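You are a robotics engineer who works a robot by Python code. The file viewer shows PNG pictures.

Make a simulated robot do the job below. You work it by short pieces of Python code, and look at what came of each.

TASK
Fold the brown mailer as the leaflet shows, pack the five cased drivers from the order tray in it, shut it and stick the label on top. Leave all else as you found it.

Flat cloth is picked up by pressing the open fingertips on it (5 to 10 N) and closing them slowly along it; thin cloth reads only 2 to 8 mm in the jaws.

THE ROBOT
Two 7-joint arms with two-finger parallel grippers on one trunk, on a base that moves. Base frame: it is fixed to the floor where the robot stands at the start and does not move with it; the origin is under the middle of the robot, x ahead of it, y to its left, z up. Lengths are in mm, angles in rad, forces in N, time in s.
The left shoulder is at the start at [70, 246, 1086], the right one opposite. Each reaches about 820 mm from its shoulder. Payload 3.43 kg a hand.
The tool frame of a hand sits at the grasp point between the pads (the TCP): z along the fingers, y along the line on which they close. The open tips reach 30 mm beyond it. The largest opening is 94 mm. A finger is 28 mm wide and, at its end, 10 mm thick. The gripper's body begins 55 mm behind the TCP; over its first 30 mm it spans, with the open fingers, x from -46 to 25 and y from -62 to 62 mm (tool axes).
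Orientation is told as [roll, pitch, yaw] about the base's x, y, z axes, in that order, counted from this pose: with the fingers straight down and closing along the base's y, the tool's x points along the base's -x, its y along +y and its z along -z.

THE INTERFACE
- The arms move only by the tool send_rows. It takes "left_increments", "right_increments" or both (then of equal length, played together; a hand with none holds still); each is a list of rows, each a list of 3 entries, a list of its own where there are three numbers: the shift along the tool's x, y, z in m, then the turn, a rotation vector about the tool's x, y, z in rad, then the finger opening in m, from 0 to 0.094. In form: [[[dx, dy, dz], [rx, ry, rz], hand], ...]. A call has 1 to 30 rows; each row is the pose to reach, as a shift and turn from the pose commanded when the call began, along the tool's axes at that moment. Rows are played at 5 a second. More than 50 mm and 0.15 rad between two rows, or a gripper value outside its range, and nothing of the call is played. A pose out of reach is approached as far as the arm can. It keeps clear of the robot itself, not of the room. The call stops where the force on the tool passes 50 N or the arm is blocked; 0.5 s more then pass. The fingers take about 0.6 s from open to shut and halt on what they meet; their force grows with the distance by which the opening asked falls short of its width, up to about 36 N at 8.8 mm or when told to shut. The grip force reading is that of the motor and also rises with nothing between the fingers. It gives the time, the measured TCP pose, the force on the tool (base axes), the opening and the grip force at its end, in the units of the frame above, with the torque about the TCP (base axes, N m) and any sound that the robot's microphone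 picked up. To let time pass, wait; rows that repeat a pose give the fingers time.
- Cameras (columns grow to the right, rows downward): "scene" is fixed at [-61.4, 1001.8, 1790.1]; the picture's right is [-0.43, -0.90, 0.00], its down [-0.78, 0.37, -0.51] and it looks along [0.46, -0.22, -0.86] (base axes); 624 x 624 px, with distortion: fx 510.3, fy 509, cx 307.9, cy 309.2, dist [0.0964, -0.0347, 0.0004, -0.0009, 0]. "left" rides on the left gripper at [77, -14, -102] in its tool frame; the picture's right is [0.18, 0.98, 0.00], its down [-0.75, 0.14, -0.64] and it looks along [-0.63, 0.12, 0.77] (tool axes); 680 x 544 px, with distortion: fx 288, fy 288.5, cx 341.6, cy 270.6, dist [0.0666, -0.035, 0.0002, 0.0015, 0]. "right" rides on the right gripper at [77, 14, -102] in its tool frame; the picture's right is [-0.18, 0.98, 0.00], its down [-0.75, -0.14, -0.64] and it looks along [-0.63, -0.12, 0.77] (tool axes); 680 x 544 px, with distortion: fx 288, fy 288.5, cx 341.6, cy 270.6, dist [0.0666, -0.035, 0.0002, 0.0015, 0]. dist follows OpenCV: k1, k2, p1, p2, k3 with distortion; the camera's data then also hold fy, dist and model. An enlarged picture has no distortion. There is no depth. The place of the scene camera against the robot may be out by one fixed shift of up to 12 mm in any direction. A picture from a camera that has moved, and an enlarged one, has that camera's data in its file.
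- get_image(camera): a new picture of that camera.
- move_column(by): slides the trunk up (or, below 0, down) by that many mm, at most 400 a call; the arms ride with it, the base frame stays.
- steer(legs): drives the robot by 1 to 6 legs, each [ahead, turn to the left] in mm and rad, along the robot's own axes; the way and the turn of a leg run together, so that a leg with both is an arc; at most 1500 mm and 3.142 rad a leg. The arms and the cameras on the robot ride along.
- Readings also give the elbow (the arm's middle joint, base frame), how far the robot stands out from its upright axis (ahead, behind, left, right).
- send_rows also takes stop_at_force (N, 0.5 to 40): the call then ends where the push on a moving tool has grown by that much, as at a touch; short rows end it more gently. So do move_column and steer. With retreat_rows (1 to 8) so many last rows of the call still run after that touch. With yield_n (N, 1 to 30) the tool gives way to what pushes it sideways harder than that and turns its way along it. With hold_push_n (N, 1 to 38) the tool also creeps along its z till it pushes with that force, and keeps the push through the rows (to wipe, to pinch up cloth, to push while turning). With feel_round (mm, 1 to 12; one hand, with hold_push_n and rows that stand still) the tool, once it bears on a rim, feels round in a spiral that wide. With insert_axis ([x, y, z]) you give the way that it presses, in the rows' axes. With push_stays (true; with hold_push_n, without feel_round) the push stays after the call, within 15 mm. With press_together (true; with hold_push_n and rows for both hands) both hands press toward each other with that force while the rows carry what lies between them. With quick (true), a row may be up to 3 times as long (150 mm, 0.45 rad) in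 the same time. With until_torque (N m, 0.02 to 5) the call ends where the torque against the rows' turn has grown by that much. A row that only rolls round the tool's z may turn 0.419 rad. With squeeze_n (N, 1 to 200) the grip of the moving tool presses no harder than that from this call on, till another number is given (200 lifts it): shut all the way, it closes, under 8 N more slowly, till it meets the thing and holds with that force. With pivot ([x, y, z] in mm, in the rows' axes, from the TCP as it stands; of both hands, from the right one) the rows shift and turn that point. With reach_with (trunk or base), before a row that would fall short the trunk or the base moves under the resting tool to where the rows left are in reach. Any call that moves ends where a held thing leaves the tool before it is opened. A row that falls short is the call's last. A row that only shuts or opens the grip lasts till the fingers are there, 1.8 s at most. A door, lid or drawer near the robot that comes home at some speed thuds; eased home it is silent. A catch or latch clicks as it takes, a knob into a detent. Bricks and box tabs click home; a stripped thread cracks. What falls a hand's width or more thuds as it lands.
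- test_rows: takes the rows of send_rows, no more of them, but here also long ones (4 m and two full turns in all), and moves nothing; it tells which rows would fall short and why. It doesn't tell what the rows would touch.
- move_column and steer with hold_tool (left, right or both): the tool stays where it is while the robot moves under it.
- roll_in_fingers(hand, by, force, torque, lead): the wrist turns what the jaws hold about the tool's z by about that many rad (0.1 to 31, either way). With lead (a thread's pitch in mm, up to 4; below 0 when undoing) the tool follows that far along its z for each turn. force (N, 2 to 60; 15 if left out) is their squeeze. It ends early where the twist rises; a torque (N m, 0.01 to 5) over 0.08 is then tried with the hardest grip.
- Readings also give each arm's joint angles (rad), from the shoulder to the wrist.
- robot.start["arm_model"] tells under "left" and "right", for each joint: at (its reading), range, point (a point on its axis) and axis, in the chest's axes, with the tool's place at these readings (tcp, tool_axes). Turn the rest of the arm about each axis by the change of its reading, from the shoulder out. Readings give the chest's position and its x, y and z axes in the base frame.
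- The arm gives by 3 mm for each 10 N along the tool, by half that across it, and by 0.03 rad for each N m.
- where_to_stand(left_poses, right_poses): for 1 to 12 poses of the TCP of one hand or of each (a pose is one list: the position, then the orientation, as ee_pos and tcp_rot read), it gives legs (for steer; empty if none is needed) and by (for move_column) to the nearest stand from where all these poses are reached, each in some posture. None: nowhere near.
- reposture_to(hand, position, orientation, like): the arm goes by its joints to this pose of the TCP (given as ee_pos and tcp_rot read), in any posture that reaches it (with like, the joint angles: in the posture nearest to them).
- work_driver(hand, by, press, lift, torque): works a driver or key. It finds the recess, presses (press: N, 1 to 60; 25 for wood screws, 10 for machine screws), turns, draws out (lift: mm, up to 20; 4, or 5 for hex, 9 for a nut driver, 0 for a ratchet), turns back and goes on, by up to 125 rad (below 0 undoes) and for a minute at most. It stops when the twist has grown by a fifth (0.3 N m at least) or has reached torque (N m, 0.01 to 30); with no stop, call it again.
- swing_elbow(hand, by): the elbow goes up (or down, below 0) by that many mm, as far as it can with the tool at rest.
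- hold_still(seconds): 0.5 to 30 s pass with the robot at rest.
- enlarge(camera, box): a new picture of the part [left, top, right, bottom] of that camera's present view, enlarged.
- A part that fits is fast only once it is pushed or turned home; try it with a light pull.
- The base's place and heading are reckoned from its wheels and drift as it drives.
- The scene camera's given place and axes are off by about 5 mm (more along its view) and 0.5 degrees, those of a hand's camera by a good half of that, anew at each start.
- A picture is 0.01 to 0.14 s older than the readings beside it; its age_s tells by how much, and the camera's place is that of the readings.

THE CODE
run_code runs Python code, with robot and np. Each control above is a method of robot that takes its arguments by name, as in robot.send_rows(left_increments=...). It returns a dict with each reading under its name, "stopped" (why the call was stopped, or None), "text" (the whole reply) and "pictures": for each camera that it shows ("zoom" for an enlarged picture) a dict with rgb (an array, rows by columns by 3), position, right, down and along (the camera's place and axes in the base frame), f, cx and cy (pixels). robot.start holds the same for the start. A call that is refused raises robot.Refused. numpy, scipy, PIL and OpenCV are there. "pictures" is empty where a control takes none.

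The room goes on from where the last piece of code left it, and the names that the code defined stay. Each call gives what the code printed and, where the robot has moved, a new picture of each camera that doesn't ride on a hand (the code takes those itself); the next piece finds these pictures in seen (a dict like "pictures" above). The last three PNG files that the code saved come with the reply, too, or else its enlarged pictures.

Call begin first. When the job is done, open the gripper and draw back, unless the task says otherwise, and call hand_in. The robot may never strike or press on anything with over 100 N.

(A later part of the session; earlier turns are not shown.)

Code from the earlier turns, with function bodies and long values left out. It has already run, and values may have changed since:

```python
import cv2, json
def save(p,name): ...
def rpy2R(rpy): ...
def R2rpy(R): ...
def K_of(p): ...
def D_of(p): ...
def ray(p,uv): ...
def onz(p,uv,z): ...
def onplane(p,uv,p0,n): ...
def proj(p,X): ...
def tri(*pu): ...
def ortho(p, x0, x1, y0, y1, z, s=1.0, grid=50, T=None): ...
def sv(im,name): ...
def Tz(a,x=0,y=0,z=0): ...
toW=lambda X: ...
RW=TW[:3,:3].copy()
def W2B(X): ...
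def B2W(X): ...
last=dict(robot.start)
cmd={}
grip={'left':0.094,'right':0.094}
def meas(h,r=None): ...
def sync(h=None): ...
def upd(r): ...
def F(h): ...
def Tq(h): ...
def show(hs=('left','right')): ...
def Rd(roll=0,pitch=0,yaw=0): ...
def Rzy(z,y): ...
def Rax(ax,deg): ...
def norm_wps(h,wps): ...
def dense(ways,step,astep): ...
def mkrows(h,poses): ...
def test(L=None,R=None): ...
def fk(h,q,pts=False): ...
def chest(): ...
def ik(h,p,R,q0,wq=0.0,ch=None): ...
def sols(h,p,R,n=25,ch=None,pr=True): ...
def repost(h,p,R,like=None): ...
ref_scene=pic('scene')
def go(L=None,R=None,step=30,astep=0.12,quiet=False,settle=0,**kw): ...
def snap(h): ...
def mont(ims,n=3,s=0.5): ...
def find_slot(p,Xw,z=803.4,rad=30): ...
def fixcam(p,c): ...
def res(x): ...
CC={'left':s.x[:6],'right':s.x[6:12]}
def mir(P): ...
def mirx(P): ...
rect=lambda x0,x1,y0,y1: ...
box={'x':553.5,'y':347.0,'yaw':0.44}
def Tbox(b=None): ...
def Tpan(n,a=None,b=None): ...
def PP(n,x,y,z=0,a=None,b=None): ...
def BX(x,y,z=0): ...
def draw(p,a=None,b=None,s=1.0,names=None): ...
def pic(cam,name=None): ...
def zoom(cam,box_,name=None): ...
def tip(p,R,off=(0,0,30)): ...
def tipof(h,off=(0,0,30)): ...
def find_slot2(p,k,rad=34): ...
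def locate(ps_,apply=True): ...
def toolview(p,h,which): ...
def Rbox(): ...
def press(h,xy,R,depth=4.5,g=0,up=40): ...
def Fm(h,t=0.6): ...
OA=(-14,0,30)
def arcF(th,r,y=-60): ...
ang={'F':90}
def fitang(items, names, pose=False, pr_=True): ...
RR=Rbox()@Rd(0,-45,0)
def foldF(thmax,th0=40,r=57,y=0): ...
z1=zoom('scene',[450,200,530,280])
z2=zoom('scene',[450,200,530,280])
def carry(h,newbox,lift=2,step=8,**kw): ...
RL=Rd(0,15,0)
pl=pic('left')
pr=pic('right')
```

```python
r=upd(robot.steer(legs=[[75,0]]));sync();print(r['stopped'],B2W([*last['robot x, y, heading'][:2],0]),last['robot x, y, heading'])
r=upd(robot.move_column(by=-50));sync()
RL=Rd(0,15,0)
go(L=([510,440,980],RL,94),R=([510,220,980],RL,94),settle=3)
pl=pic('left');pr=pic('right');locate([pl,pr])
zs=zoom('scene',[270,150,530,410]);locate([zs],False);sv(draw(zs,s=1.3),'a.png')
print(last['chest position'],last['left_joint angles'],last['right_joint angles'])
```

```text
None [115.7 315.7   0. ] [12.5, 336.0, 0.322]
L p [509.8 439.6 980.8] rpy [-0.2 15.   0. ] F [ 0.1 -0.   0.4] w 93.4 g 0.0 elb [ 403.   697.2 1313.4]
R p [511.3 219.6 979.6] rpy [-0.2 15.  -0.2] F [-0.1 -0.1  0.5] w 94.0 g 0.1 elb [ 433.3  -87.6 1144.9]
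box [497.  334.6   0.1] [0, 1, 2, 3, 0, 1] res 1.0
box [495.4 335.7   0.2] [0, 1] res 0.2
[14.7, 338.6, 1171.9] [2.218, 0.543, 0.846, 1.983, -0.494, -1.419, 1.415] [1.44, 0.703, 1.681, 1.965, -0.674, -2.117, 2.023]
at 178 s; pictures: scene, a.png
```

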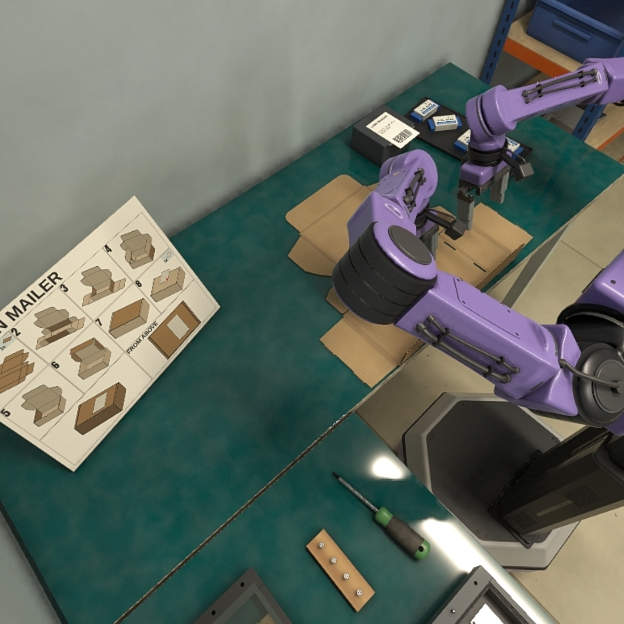

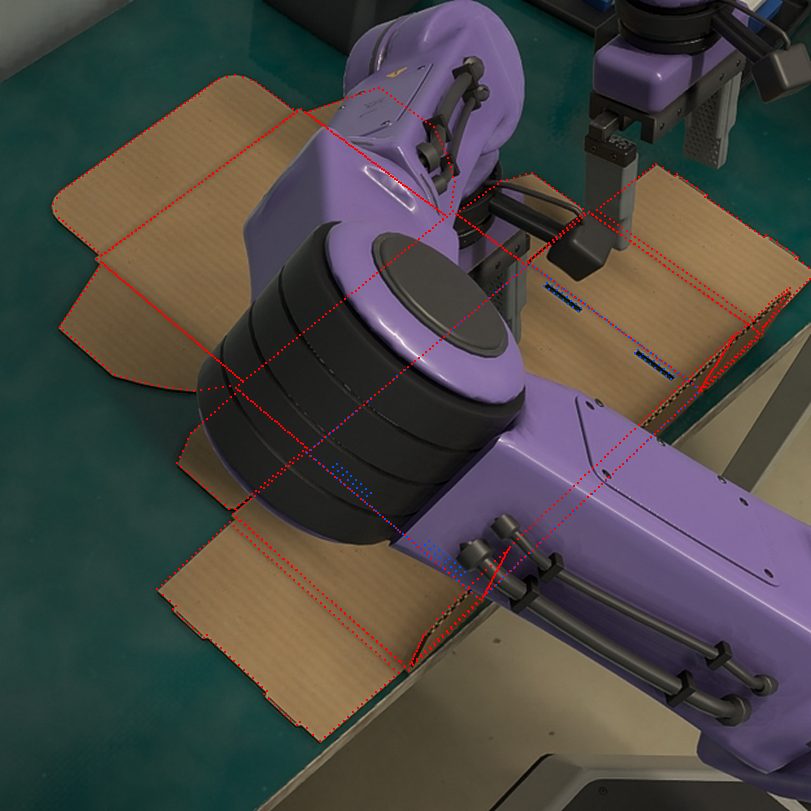

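```python
Rc=np.stack([ref_scene['right'],ref_scene['down'],ref_scene['along']],1)
def shift_scene(d): CC['scene'][:3]+=Rc.T@(RW@np.array([d[0],d[1],0]))
shift_scene([1.6,-1.1])
RL=Rbox()@Rd(0,0,0)
go(L=(tip(BX(-10,0,110),RL),RL,90),R=([600,150,950],Rd(),94),quiet=True)
press('left',(-10,0),RL,depth=11,g=90,up=60)
RR=Rbox()@Rd(3,0,0);OP=(0,-47,30)
go(R=[(tip(BX(245,-187,50),RR,OP),RR,94),(tip(BX(245,-187,8),RR,OP),RR,94)],settle=2)
go(R=(tip(BX(245,-187,-8),RR,OP),RR),step=2,stop_at_force=2.5)
print(tipof('right',OP),Fm('right'),last['right_joint angles'])
pr=pic('right');sv(draw(pr,s=1.2),'a.png')
```

```text
L p [487.4 333.2 833.8] rpy [-0.1 -0.1  0.2] F [ 0.9  3.6 30.4] w 89.7 g 0.0 elb [ 457.8  559.6 1271. ]
R p [742.7 194.8 842.6] rpy [ 2.9  0.  -0.1] F [-0.8 -0.4  0.7] w 94.0 g 0.1 elb [ 459.9   12.7 1069.4]
STOP stopped in row 8 (right hand): the force on the tool changed by as much as was asked; the commanded pose now l
R p [743.2 194.6 832.6] rpy [ 2.8  0.1 -0.1] F [-1.1  0.8  2.1] w 93.9 g 0.1 elb [ 456.1   16.1 1069.5]
[743.1 149.1 800.3] [-0.5  1.2  2.6] [1.176, 0.305, 1.843, 0.941, -1.386, -1.728, 1.143]
at 188 s; pictures: scene, a.png
```

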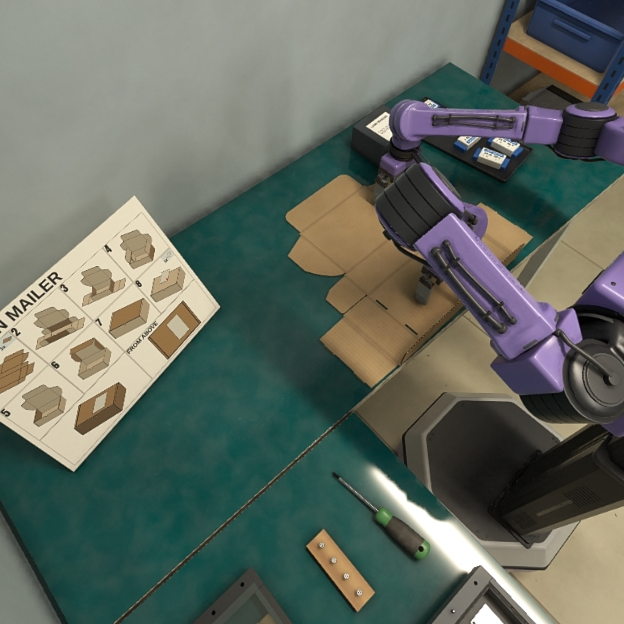

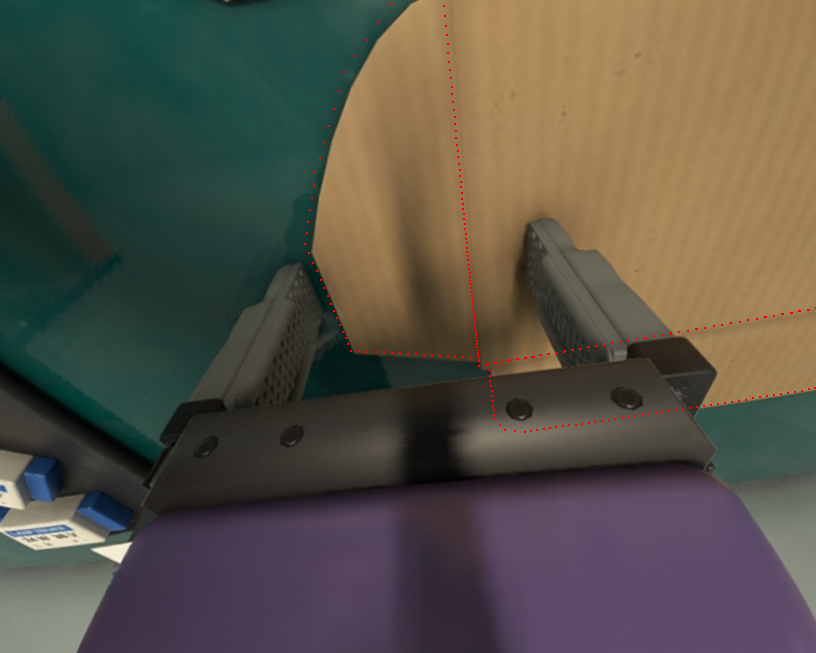

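```python
p0=cmd['right'][0].copy();print(p0)
for d in np.arange(3,14,1.0):
    go(R=(p0+[0,d,0],RR),quiet=True);f=Fm('right',0.5);print(d,tipof('right',OP),f,F('left'))
    if f[1]<-4.5: break
zr=zoom('right',[180,130,380,330],'a.png')
```

```text
[743.4 194.4 832.2]
3.0 [744.  151.7 801. ] [-1.1 -2.   2.4] [-1.3  0.4  3.6]
4.0 [744.3 151.7 801.1] [ 0.3 -1.6  1.3] [-1.1  0.2  3.7]
5.0 [743.7 153.6 800.8] [ 0.1 -2.9  2. ] [-1.8  0.9  3.7]
6.0 [743.7 153.6 800.8] [-1.2 -1.4  2.6] [-1.6  0.4  3. ]
7.0 [743.  155.4 800.8] [ 0.3 -2.1  2.1] [-1.4  0.1  3.3]
8.0 [742.9 156.1 800.6] [ 0.8 -3.   3.1] [-2.   1.3  3.4]
9.0 [743.  156.3 800.6] [ 1.4 -4.2  1.8] [-2.9  0.9  4.1]
10.0 [742.9 156.3 800.6] [ 1.3 -5.3  2.2] [-2.   1.4  3.8]
at 195 s; pictures: scene, a.png
```

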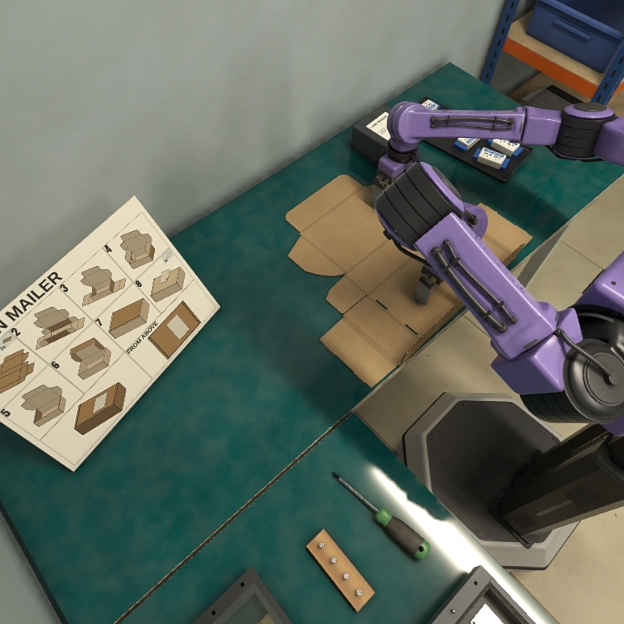

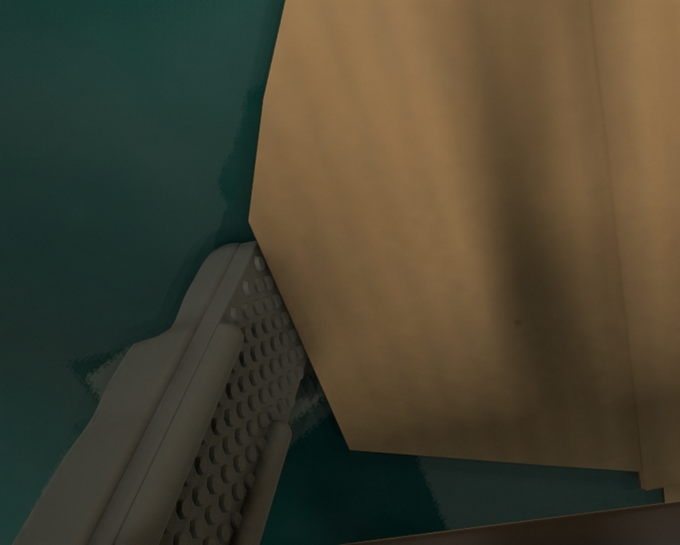

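```python
def hold(h,n=25,rows=8):
    sync(h);r=upd(robot.send_rows(**{h+'_increments':[[[0,0,0],[0,0,0],grip[h]]]*rows},hold_push_n=n,push_stays=True));sync(h)
    print('hold',h,F(h),r['stopped'])
hold('left',25)
print(Fm('right'),tipof('right',OP))
p1=cmd['right'][0].copy()
for dz,dy in ((3,0),(7,0.3),(12,0.8),(18,1.6)):
    go(R=(p1+[0,dy,dz],RR),step=2,quiet=True);f=Fm('right',0.5);print(dz,tipof('right',OP),f,F('left'))
pr=pic('right');sv(draw(pr,s=1.2),'a.png')
```

```text
hold left [-3.2  6.6 24.5] None
[ 3.9 -6.6  0.2] [742.9 156.3 800.8]
3 [743.6 156.4 801.8] [ 4.7 -6.9 -0.2] [-3.7  7.2 24.9]
7 [743.1 156.4 805.1] [ 2.3 -6.5 -0.2] [-3.1  6.6 24.3]
12 [743.3 157.7 812.3] [ 2.9 -7.5  0.4] [-3.4  6.9 25.4]
18 [741.8 162.  819.6] [-0.2 -0.8 -0.2] [-2.   4.5 23.8]
at 204 s; pictures: scene, a.png
```

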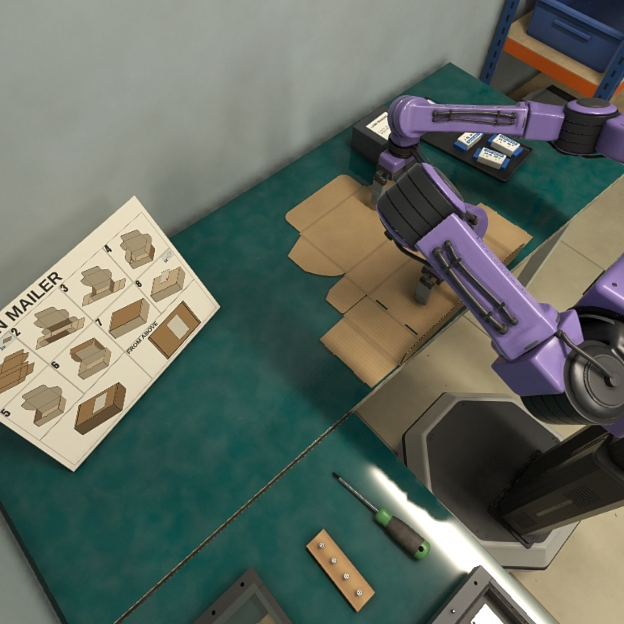

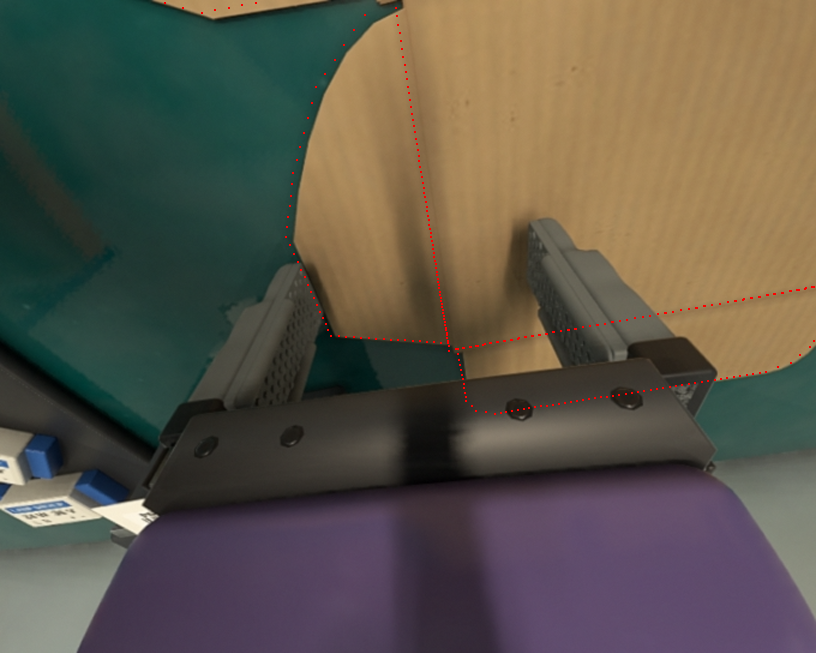

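```python
go(R=(cmd['right'][0]+[0,-14,15],RR),quiet=True)
sync('left');go(L=(tip(BX(-10,0,20),RL),RL),quiet=True)
r=upd(robot.move_column(by=-80,hold_tool='both'));sync();print(r['stopped'],last['chest position']);show()
go(L=(tip(BX(-10,0,60),RL),RL),R=(tip(BX(245,-188,25),RR,OP),RR),quiet=True,settle=2)
pl=pic('left');pr=pic('right');locate([pl,pr]);sv(draw(pl,s=1.2),'a.png');sv(draw(pr,s=1.2),'b.png')
test(R=[(tip(BX(245,-178,12),Rd(a,0,0),OP),Rd(a,0,0)) for a in (3,20,40,60)]+[(tip(BX(245,-105,12),Rd(65,0,0),OP),Rd(65,0,0))])
```

```text
!! off left [ 0.1 -0.1 -7.8] 0.003
None [14.4, 339.8, 1091.3]
L p [489.6 333.7 845. ] rpy [-0.1  0.2  0.2] F [-0.4 -0.1 -0.1] w 89.7 g 0.1 elb [ 435.8  593.6 1243.3]
R p [744.2 192.5 865.2] rpy [ 3.3 -0.3  0.3] F [-0.2  0.2  0.8] w 94.0 g 0.0 elb [ 464.9   -6.  1034. ]
box [496.9 334.8   0.2] [0, 2] res 0.7
every row is in reach
at 209 s; pictures: scene, a.png, b.png
```

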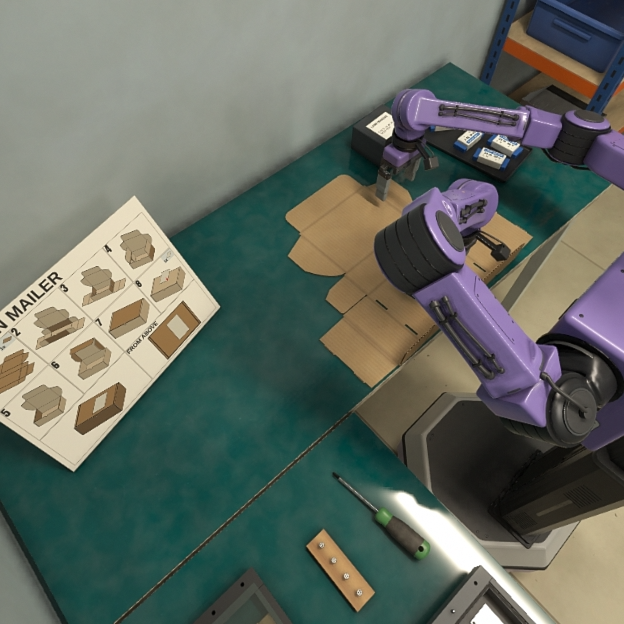

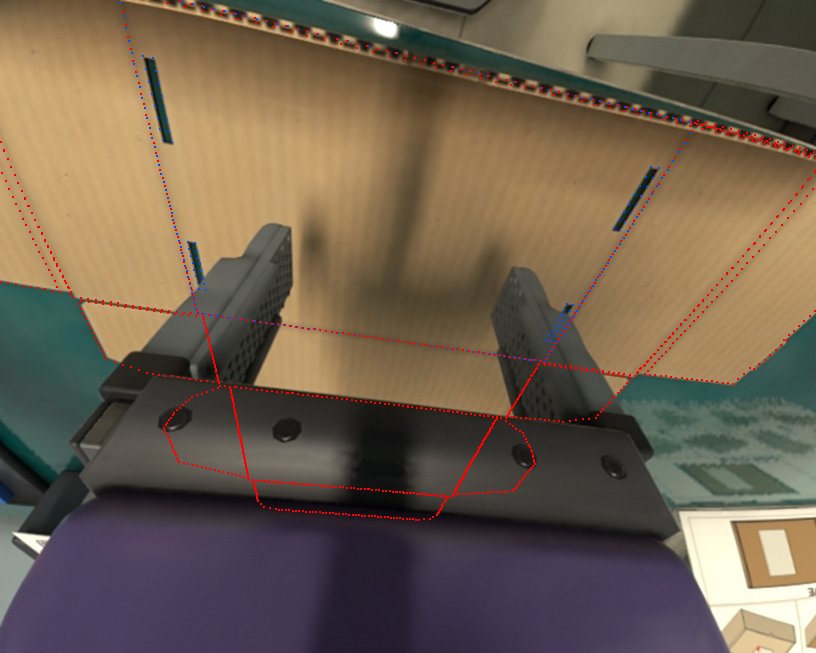

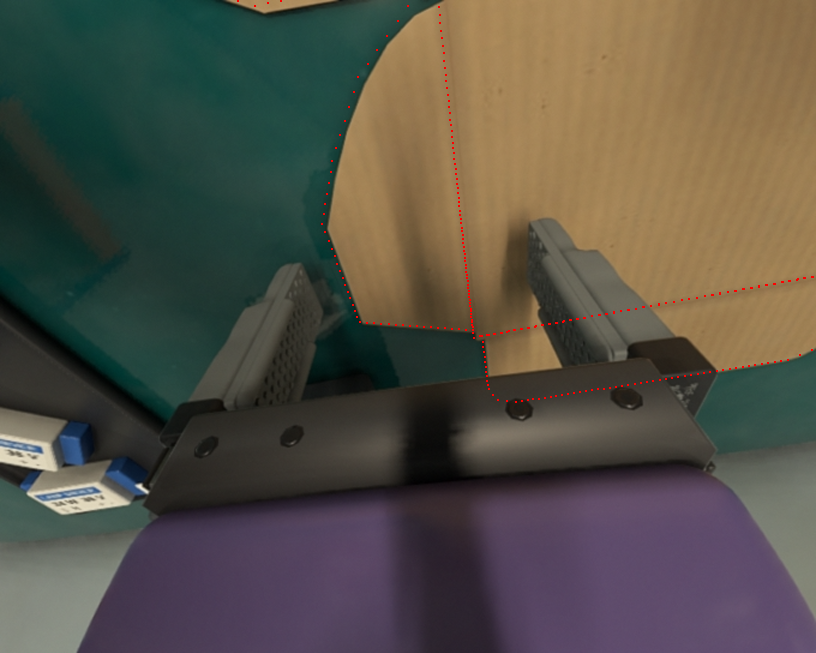

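```python
def hold(h,n=25,rows=8):
    r=upd(robot.send_rows(**{h+'_increments':[[[0,0,0],[0,0,0],grip[h]]]*rows},hold_push_n=n,push_stays=True))
    p,R=meas(h);cmd[h]=(p-0.3*R[:,2]*(F(h)@R[:,2]),cmd[h][1])
    print('hold',h,F(h),r['stopped'])
press('left',(-10,0),RL,depth=6,g=90,up=30);hold('left',25)
A0=BX(245,-183,0);A0[2]=806
go(R=(tip(A0,RR,OP),RR),step=5,settle=2,quiet=True)
for i in range(10):
    A0[2]-=1.5 if i<3 else 0.8;go(R=(tip(A0,RR,OP),RR),quiet=True);f=Fm('right',0.5)
    if f[2]>1.2: break
print('down',A0,tipof('right',OP),f)
for i in range(12):
    A0[1]+=1.0;go(R=(tip(A0,RR,OP),RR),quiet=True);f=Fm('right',0.5)
    if f[1]<-4.0: break
print('edge',A0,tipof('right',OP),f)
z0=tipof('right',OP)[2]
for a in (3,8,14,20,26,32,38,44,50,56,62):
    A0[2]=z0+3+9*np.sin(np.radians(a));RR=Rbox()@Rd(a,0,0)
    go(R=(tip(A0,RR,OP),RR),quiet=True,astep=0.04);f=Fm('right',0.5)
    print(a,A0,tipof('right',OP),f)
    A0[1]+=np.clip((f[1]+3.5)*0.3,-0.5,1.2)
pr=pic('right');sv(draw(pr,s=1.2),'a.png')
```

```text
L p [485.5 335.  832.4] rpy [ 0.  -0.2  0.1] F [ 1.3  1.1 21.2] w 89.7 g 0.0 elb [ 434.5  586.7 1235.4]
hold left [ 1.4  1.8 25.6] None
down [742.5 152.6 799.1] [740.1 153.5 800.1] [1.1 2.2 3. ]
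edge [742.5 158.6 799.1] [740.4 155.8 799.8] [-0.2 -4.4  2.6]
3 [742.5 158.6 803.3] [740.2 156.4 803. ] [-2.8 -4.1 -0.3]
8 [742.5 158.4 804.1] [739.5 156.  804.2] [ 1.9 -4.1 -0.7]
14 [742.5 158.2 805. ] [739.9 156.9 804.5] [-2.7 -5.3 -0.3]
20 [742.5 157.7 805.9] [740.7 155.6 806.4] [-1.3 -4.5 -0.6]
26 [742.5 157.4 806.7] [740.3 157.9 806.8] [ 0.1 -0.3 -0.1]
32 [742.5 158.3 807.6] [739.3 157.6 809.2] [ 0.1 -0.6  1.2]
38 [742.5 159.2 808.3] [739.7 161.3 807.9] [-0.2  0.9  0.1]
44 [742.5 160.4 809.1] [740.6 161.2 808. ] [ 0.2 -0.3 -0.3]
50 [742.5 161.4 809.7] [738.6 161.7 810.4] [-1.3 -0.6  0.2]
56 [742.5 162.2 810.3] [741.8 161.4 811.3] [-0.1 -1.3 -0.5]
62 [742.5 162.9 810.7] [740.6 161.5 811.1] [-0.1 -3.3 -0.6]
at 244 s; pictures: scene, a.png
```

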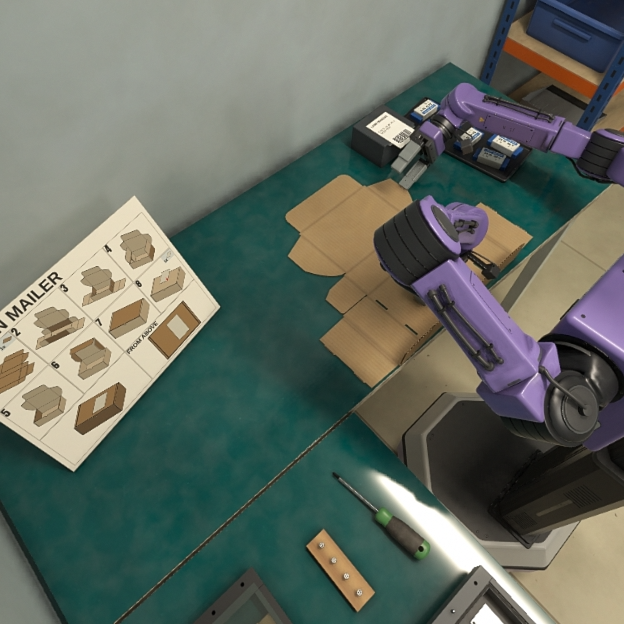

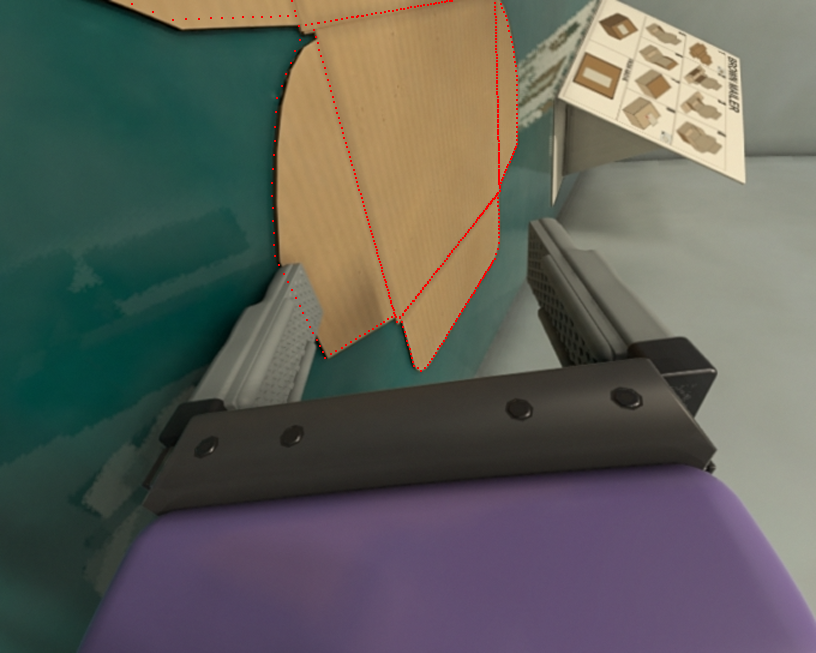

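```python
RR=Rbox()@Rd(62,0,0)
go(R=(tip(BX(238,-205,13),RR,OP),RR),quiet=True,step=10)
go(L=(tip(BX(-10,0,110),RL),RL),quiet=True)
pl=pic('left');locate([pl])
RL=Rbox()@Rd(0,0,-90)
go(L=[(tip(BX(-83,0,110),RL),RL,40)],quiet=True)
go(L=(tip(BX(-83,0,35),RL),RL),step=12,settle=2)
go(L=(None,None,0),squeeze_n=200,settle=3)
pL0=cmd['left'][0].copy()
go(L=(pL0+[4,0,95],RL),step=8,settle=3)
pr=pic('right');sv(draw(pr,s=1.2),'a.png');pic('left','b.png')
```

```text
box [496.5 335.2   0.2] [0, 1, 2] res 0.5
L p [412.8 335.6 866.1] rpy [  0.2  -0.1 -89.6] F [ 0.3  0.  -0.4] w 40.6 g 0.1 elb [ 448.6  645.  1185.9]
L p [413.1 335.6 866. ] rpy [  0.2  -0.1 -89.8] F [1.1 1.3 1.3] w 7.1 g 36.7 elb [ 448.6  645.  1185.9]
L p [416.5 335.8 961.1] rpy [  0.1  -0.1 -89.9] F [-0.9 -0.   0.3] w 7.1 g 35.9 elb [ 417.2  658.5 1232.8]
at 257 s; pictures: scene, a.png, b.png
```

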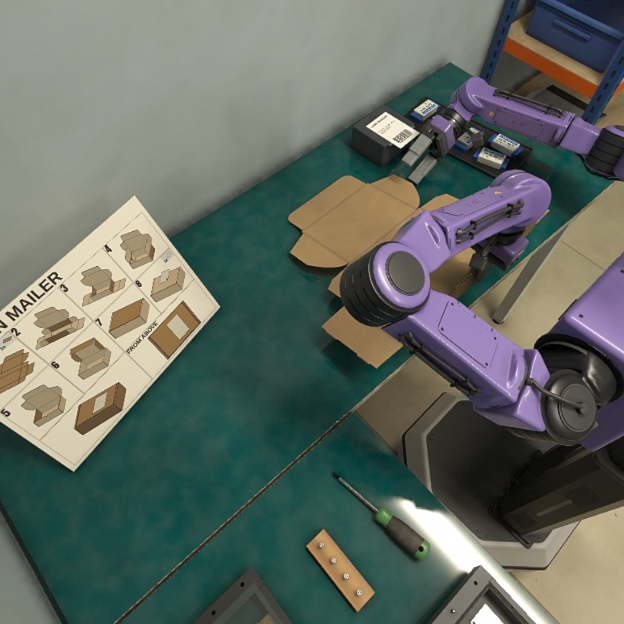

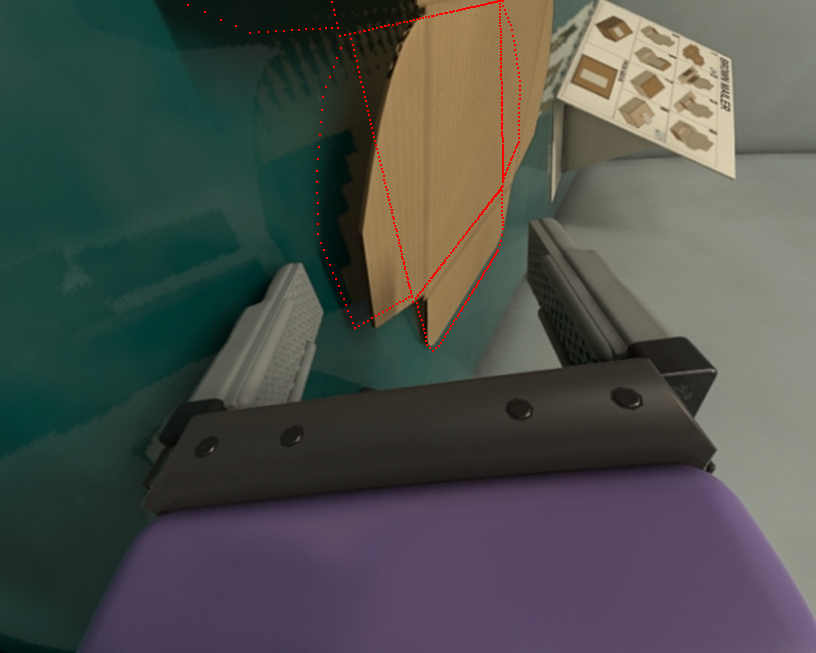

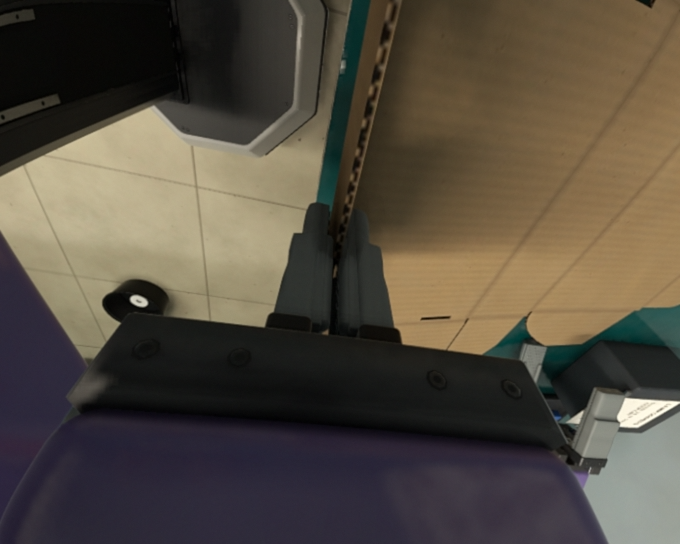

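```python
go(L=(pL0+[8,0,120],RL),step=8,settle=2)
OT=(0,10,30);RR=Rbox()@Rd(60,0,0)
go(R=(tip(BX(225,-205,45),RR,OT),RR,0),settle=2,step=10)
go(R=(tip(BX(225,-205,21),RR,OT),RR,0),settle=2,step=5,quiet=True);print(F('right'))
pr=pic('right');sv(draw(pr,s=1.2),'a.png')
def Wline(p,pts,s=1.2,im=None):
    im=cv2.resize(p['rgb'],None,fx=s,fy=s) if im is None else im
    for u,v in proj(p,[W2B(x) for x in pts])*s: cv2.circle(im,(int(u),int(v)),2,(0,255,0),-1)
    return im
sv(Wline(pr,[BX(x,-180,z) for x in (190,215,240) for z in (0,10,20,30,40)],im=draw(pr,s=1.2)),'a.png')
```

```text
L p [420.1 335.1 985. ] rpy [  0.1  -0.1 -89.9] F [ 0.3 -0.1 -0.6] w 7.1 g 36.0 elb [ 414.   664.3 1243.8]
R p [719.6  99.4 854.3] rpy [59.9  0.  -0.2] F [-0.3 -0.3  0.4] w 0.1 g 25.2 elb [ 389.6 -111.5  980.6]
[-0.9 -0.  -0.3]
at 262 s; pictures: scene, a.png
```

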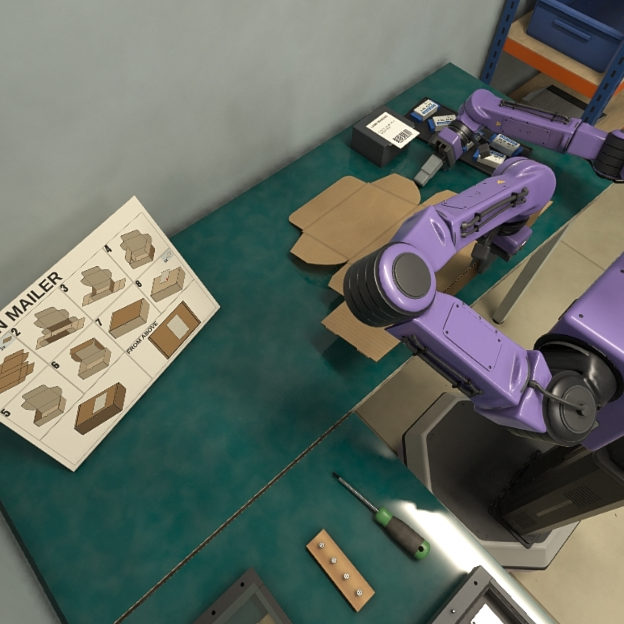

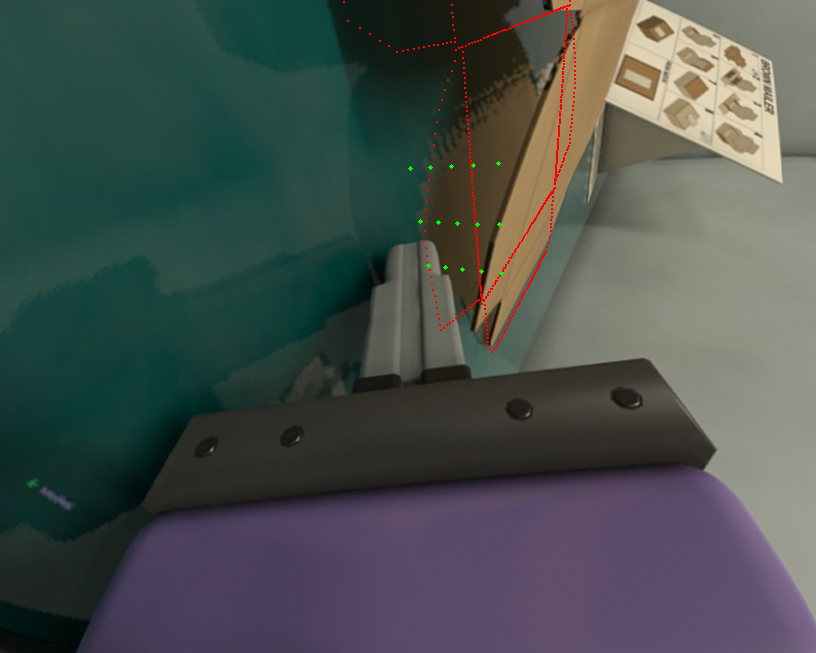

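```python
RR=Rbox()@Rd(63,0,0)
go(R=(tip(BX(228,-150,23),RR,OT),RR,0),settle=1,step=8)
go(L=[(pL0+[4,0,70],RL),(pL0+[0,0,0.5],RL)],step=8,settle=2)
go(L=(None,None,40),settle=3,quiet=True);go(L=(cmd['left'][0]+[0,0,75],None),step=15,quiet=True)
RL=Rbox()@Rd(0,-35,0);OH=(14,0,30)
go(L=[(tip(BX(0,10,120),Rd(0,-10,-45)),Rd(0,-10,-45),80),(tip(BX(10,10,90),RL),RL,80)],settle=2)
pl=pic('left');locate([pl],False);sv(draw(pl,s=1.2),'a.png');pr=pic('right');sv(draw(pr,s=1.2),'b.png');print(last['left_joint angles'])
```

```text
R p [722.6 154.5 831. ] rpy [62.6  0.4  0.1] F [ 0.3 -1.4 -1.1] w 0.1 g 24.8 elb [400.4 -89.1 963.1]
L p [414.3 336.  866.9] rpy [  0.3  -0.2 -89.7] F [ 0.3  1.  -0.1] w 7.2 g 36.0 elb [ 447.5  643.2 1189.8]
L p [489.9 346.6 915.3] rpy [ -0.2 -35.2   0. ] F [1.5 0.3 0.3] w 80.0 g 0.0 elb [ 386.2  595.4 1295. ]
slots []
[2.424, 0.178, 0.988, 2.368, -1.478, -1.199, 2.508]
at 274 s; pictures: scene, a.png, b.png
```

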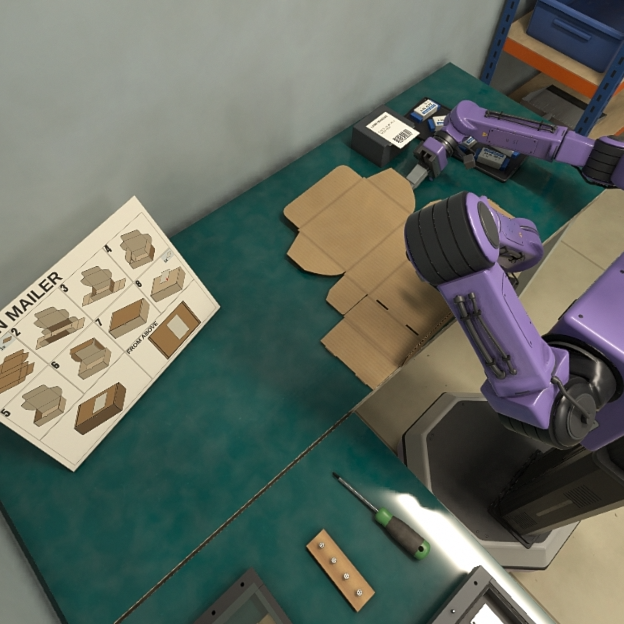

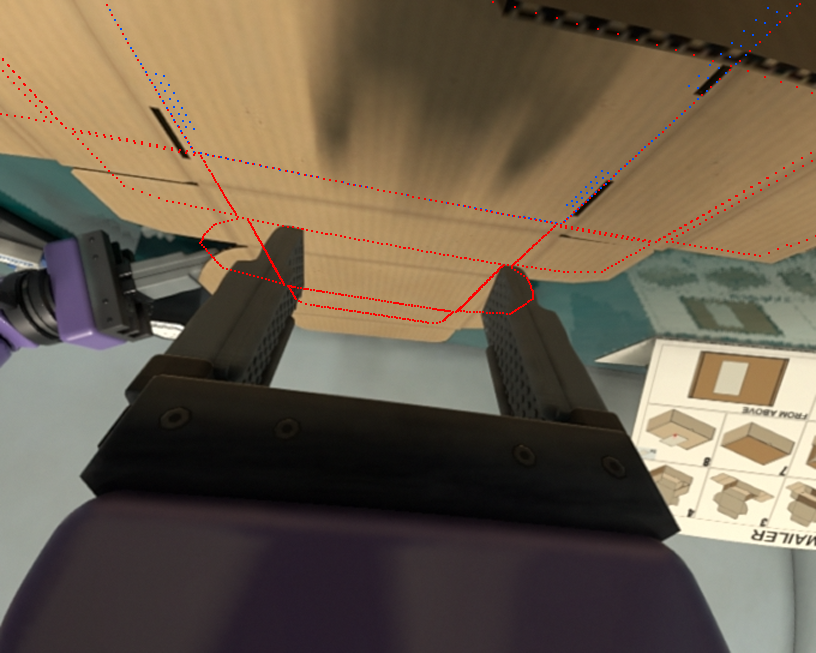

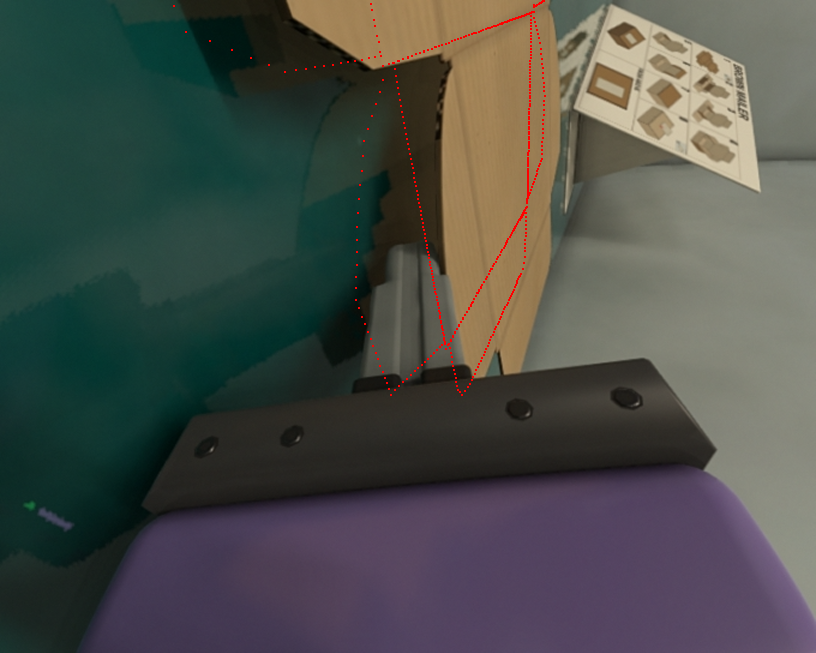

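```python
go(L=[(tip(BX(-8,10,30),RL,OH),RL,80),(tip(BX(-8,10,6),RL,OH),RL,80)],step=10,settle=1)
go(L=(tip(BX(-8,10,-4),RL,OH),RL,80),step=3,settle=2);print(tipof('left',OH))
pl=pic('left');zs=zoom('scene',[270,150,530,410]);locate([pl,zs]);sv(draw(pl,s=1.2),'a.png');sv(draw(zs,s=1.3),'b.png')
```

```text
L p [482.  344.5 840.4] rpy [ -0.1 -35.4  -0. ] F [ 0.9 -1.   2.5] w 79.9 g 0.0 elb [ 422.3  547.8 1258.4]
L p [482.9 345.2 837. ] rpy [  0.1 -35.9  -0.2] F [ 3.   1.  17.6] w 79.9 g 0.1 elb [ 424.6  542.5 1255.1]
[489.1 345.2 804.5]
box [497.4 337.2   1.4] [2, 3] res 0.1
at 277 s; pictures: scene, a.png, b.png
```

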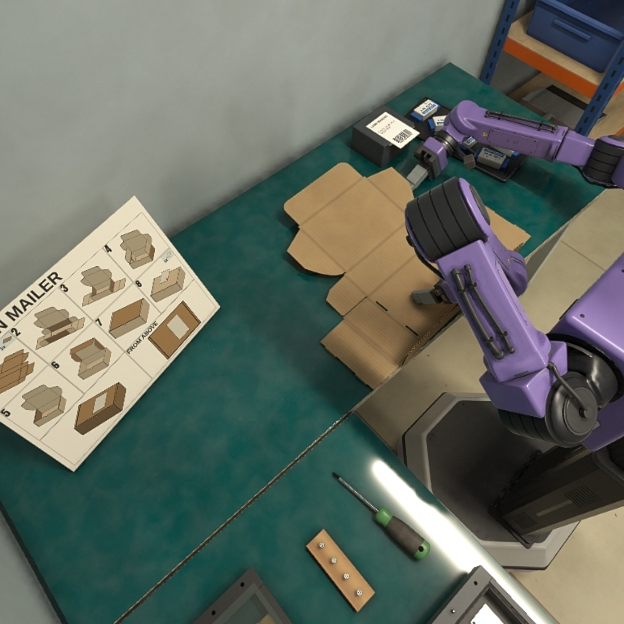

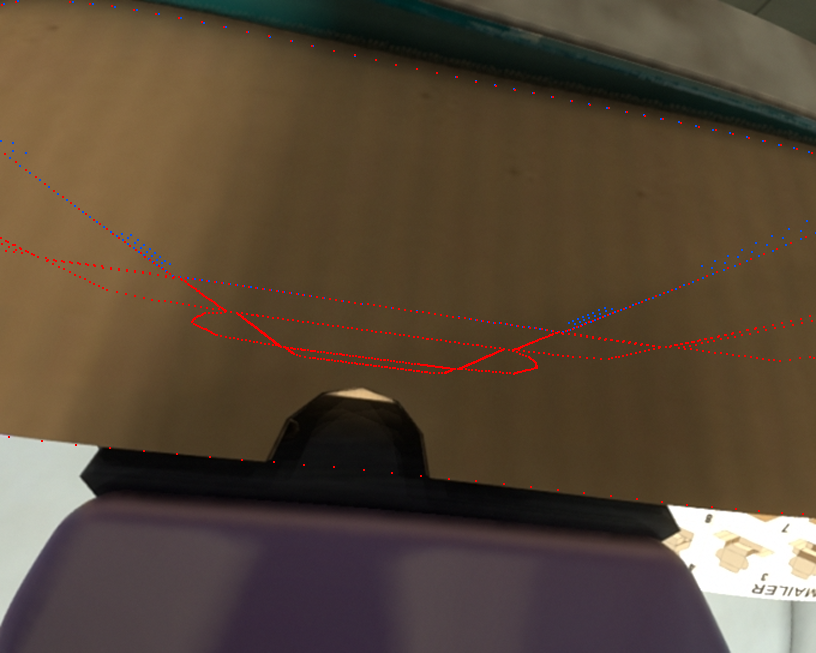

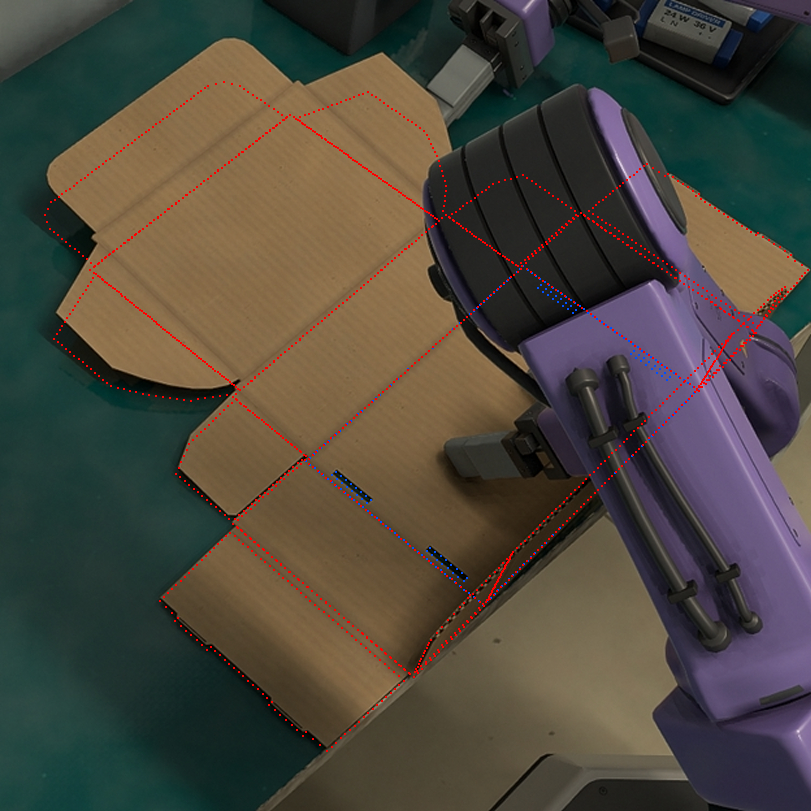

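```python
box['yaw']=1.0
def poseB(th,r,y,beta,extra=0):
    t=np.radians(th);u=np.array([np.cos(t),0,np.sin(t)]);n=np.array([-np.sin(t),0,np.cos(t)]);b=np.radians(beta)
    R=Rbox()@Rzy(np.array([0,1,0])*np.cos(b)+n*np.sin(b),[0,0,1])
    h=14*abs(np.sin(t))+10*abs(np.cos(t))+1+extra
    P=np.array([81,y,0])+r*u-h*n
    return (tip(BX(*P),R),R,0)
seq=[(16,145,-140,-22),(24,143,-120,-12),(32,140,-102,-4),(42,138,-100,4),(55,135,-100,6),(70,130,-100,6),(85,130,-100,6),(95,130,-100,6)]
test(R=[poseB(*s) for s in seq])
for s in seq[:5]:
    go(R=poseB(*s),step=8,astep=0.05,quiet=True);print(s,F('right'),F('left'))
pr=pic('right');zs=zoom('scene',[250,110,530,390]);ang['B']=45;ang['lid']=20;sv(draw(zs,s=1.3),'a.png');sv(draw(pr,s=1.2),'b.png')
```

```text
every row is in reach
(16, 145, -140, -22) [ 0.6 -4.8 -1.7] [ 0.9  4.  17.9]
(24, 143, -120, -12) [ 2.8 -2.9 -0.6] [ 0.6  2.9 17.3]
(32, 140, -102, -4) [ 2.8 -8.3 -2.7] [ 0.3  5.5 19. ]
(42, 138, -100, 4) [  6.  -11.6  -0.8] [-0.8  5.3 19.4]
(55, 135, -100, 6) [ 0.2  0.2 -0.1] [ 1.3  2.7 18.2]
at 284 s; pictures: scene, a.png, b.png
```

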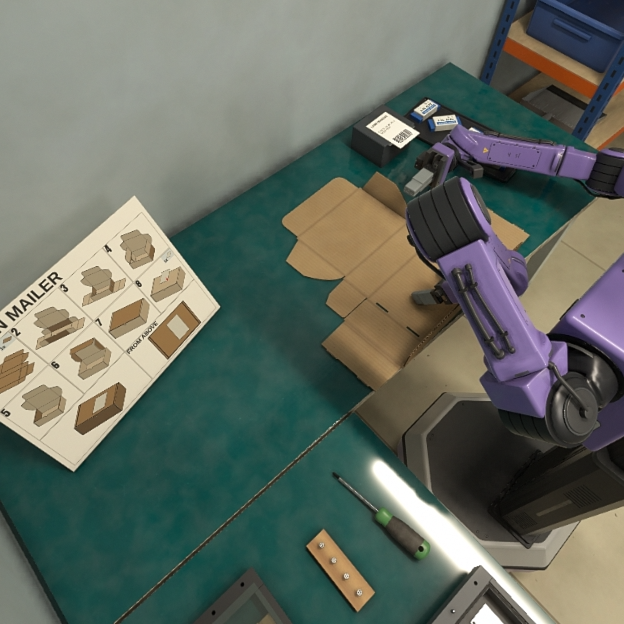

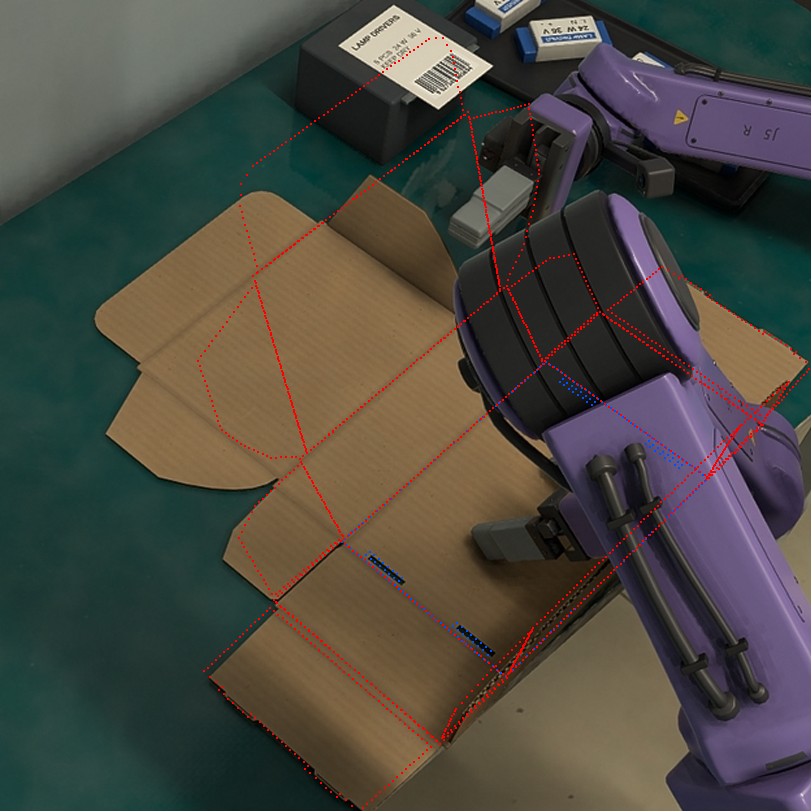

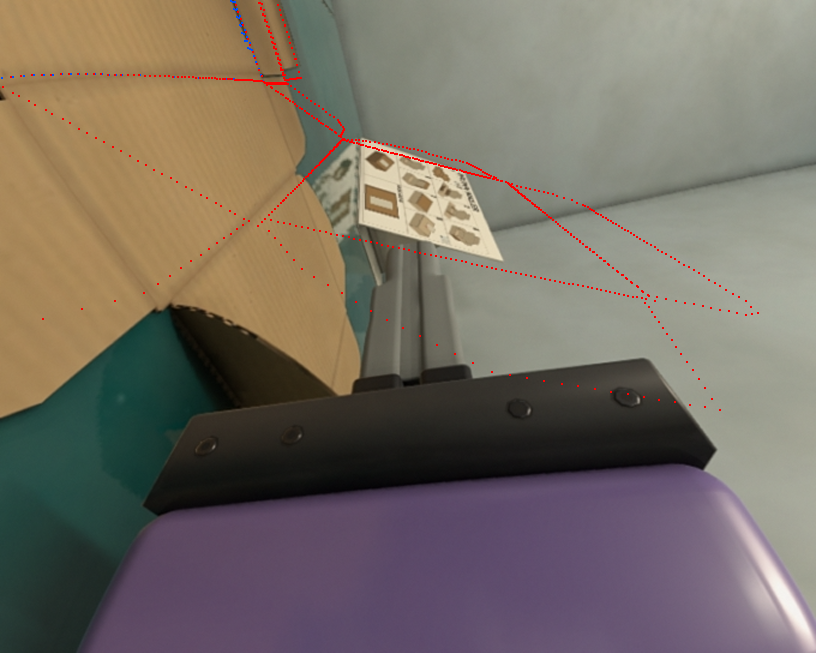

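```python
RR=Rd(25,10,0)
go(R=[(cmd['right'][0]+[0,-30,40],None),([690,190,960],RR,94)],settle=2)
pr=pic('right');ang.update(B=0,lid=0,dR=45)
zs=zoom('scene',[250,110,530,390]);locate([pr,zs]);sv(draw(zs,s=1.3),'a.png');sv(draw(pr,s=1.2),'b.png')
```

```text
R p [686.9 191.3 960.6] rpy [24.9  9.9 -0.4] F [ 1.3 -0.3 -0.1] w 93.8 g 0.1 elb [ 443.3  -77.8 1097.3]
box [496.5 338.5   2.4] [2, 3] res 0.2
at 287 s; pictures: scene, a.png, b.png
```

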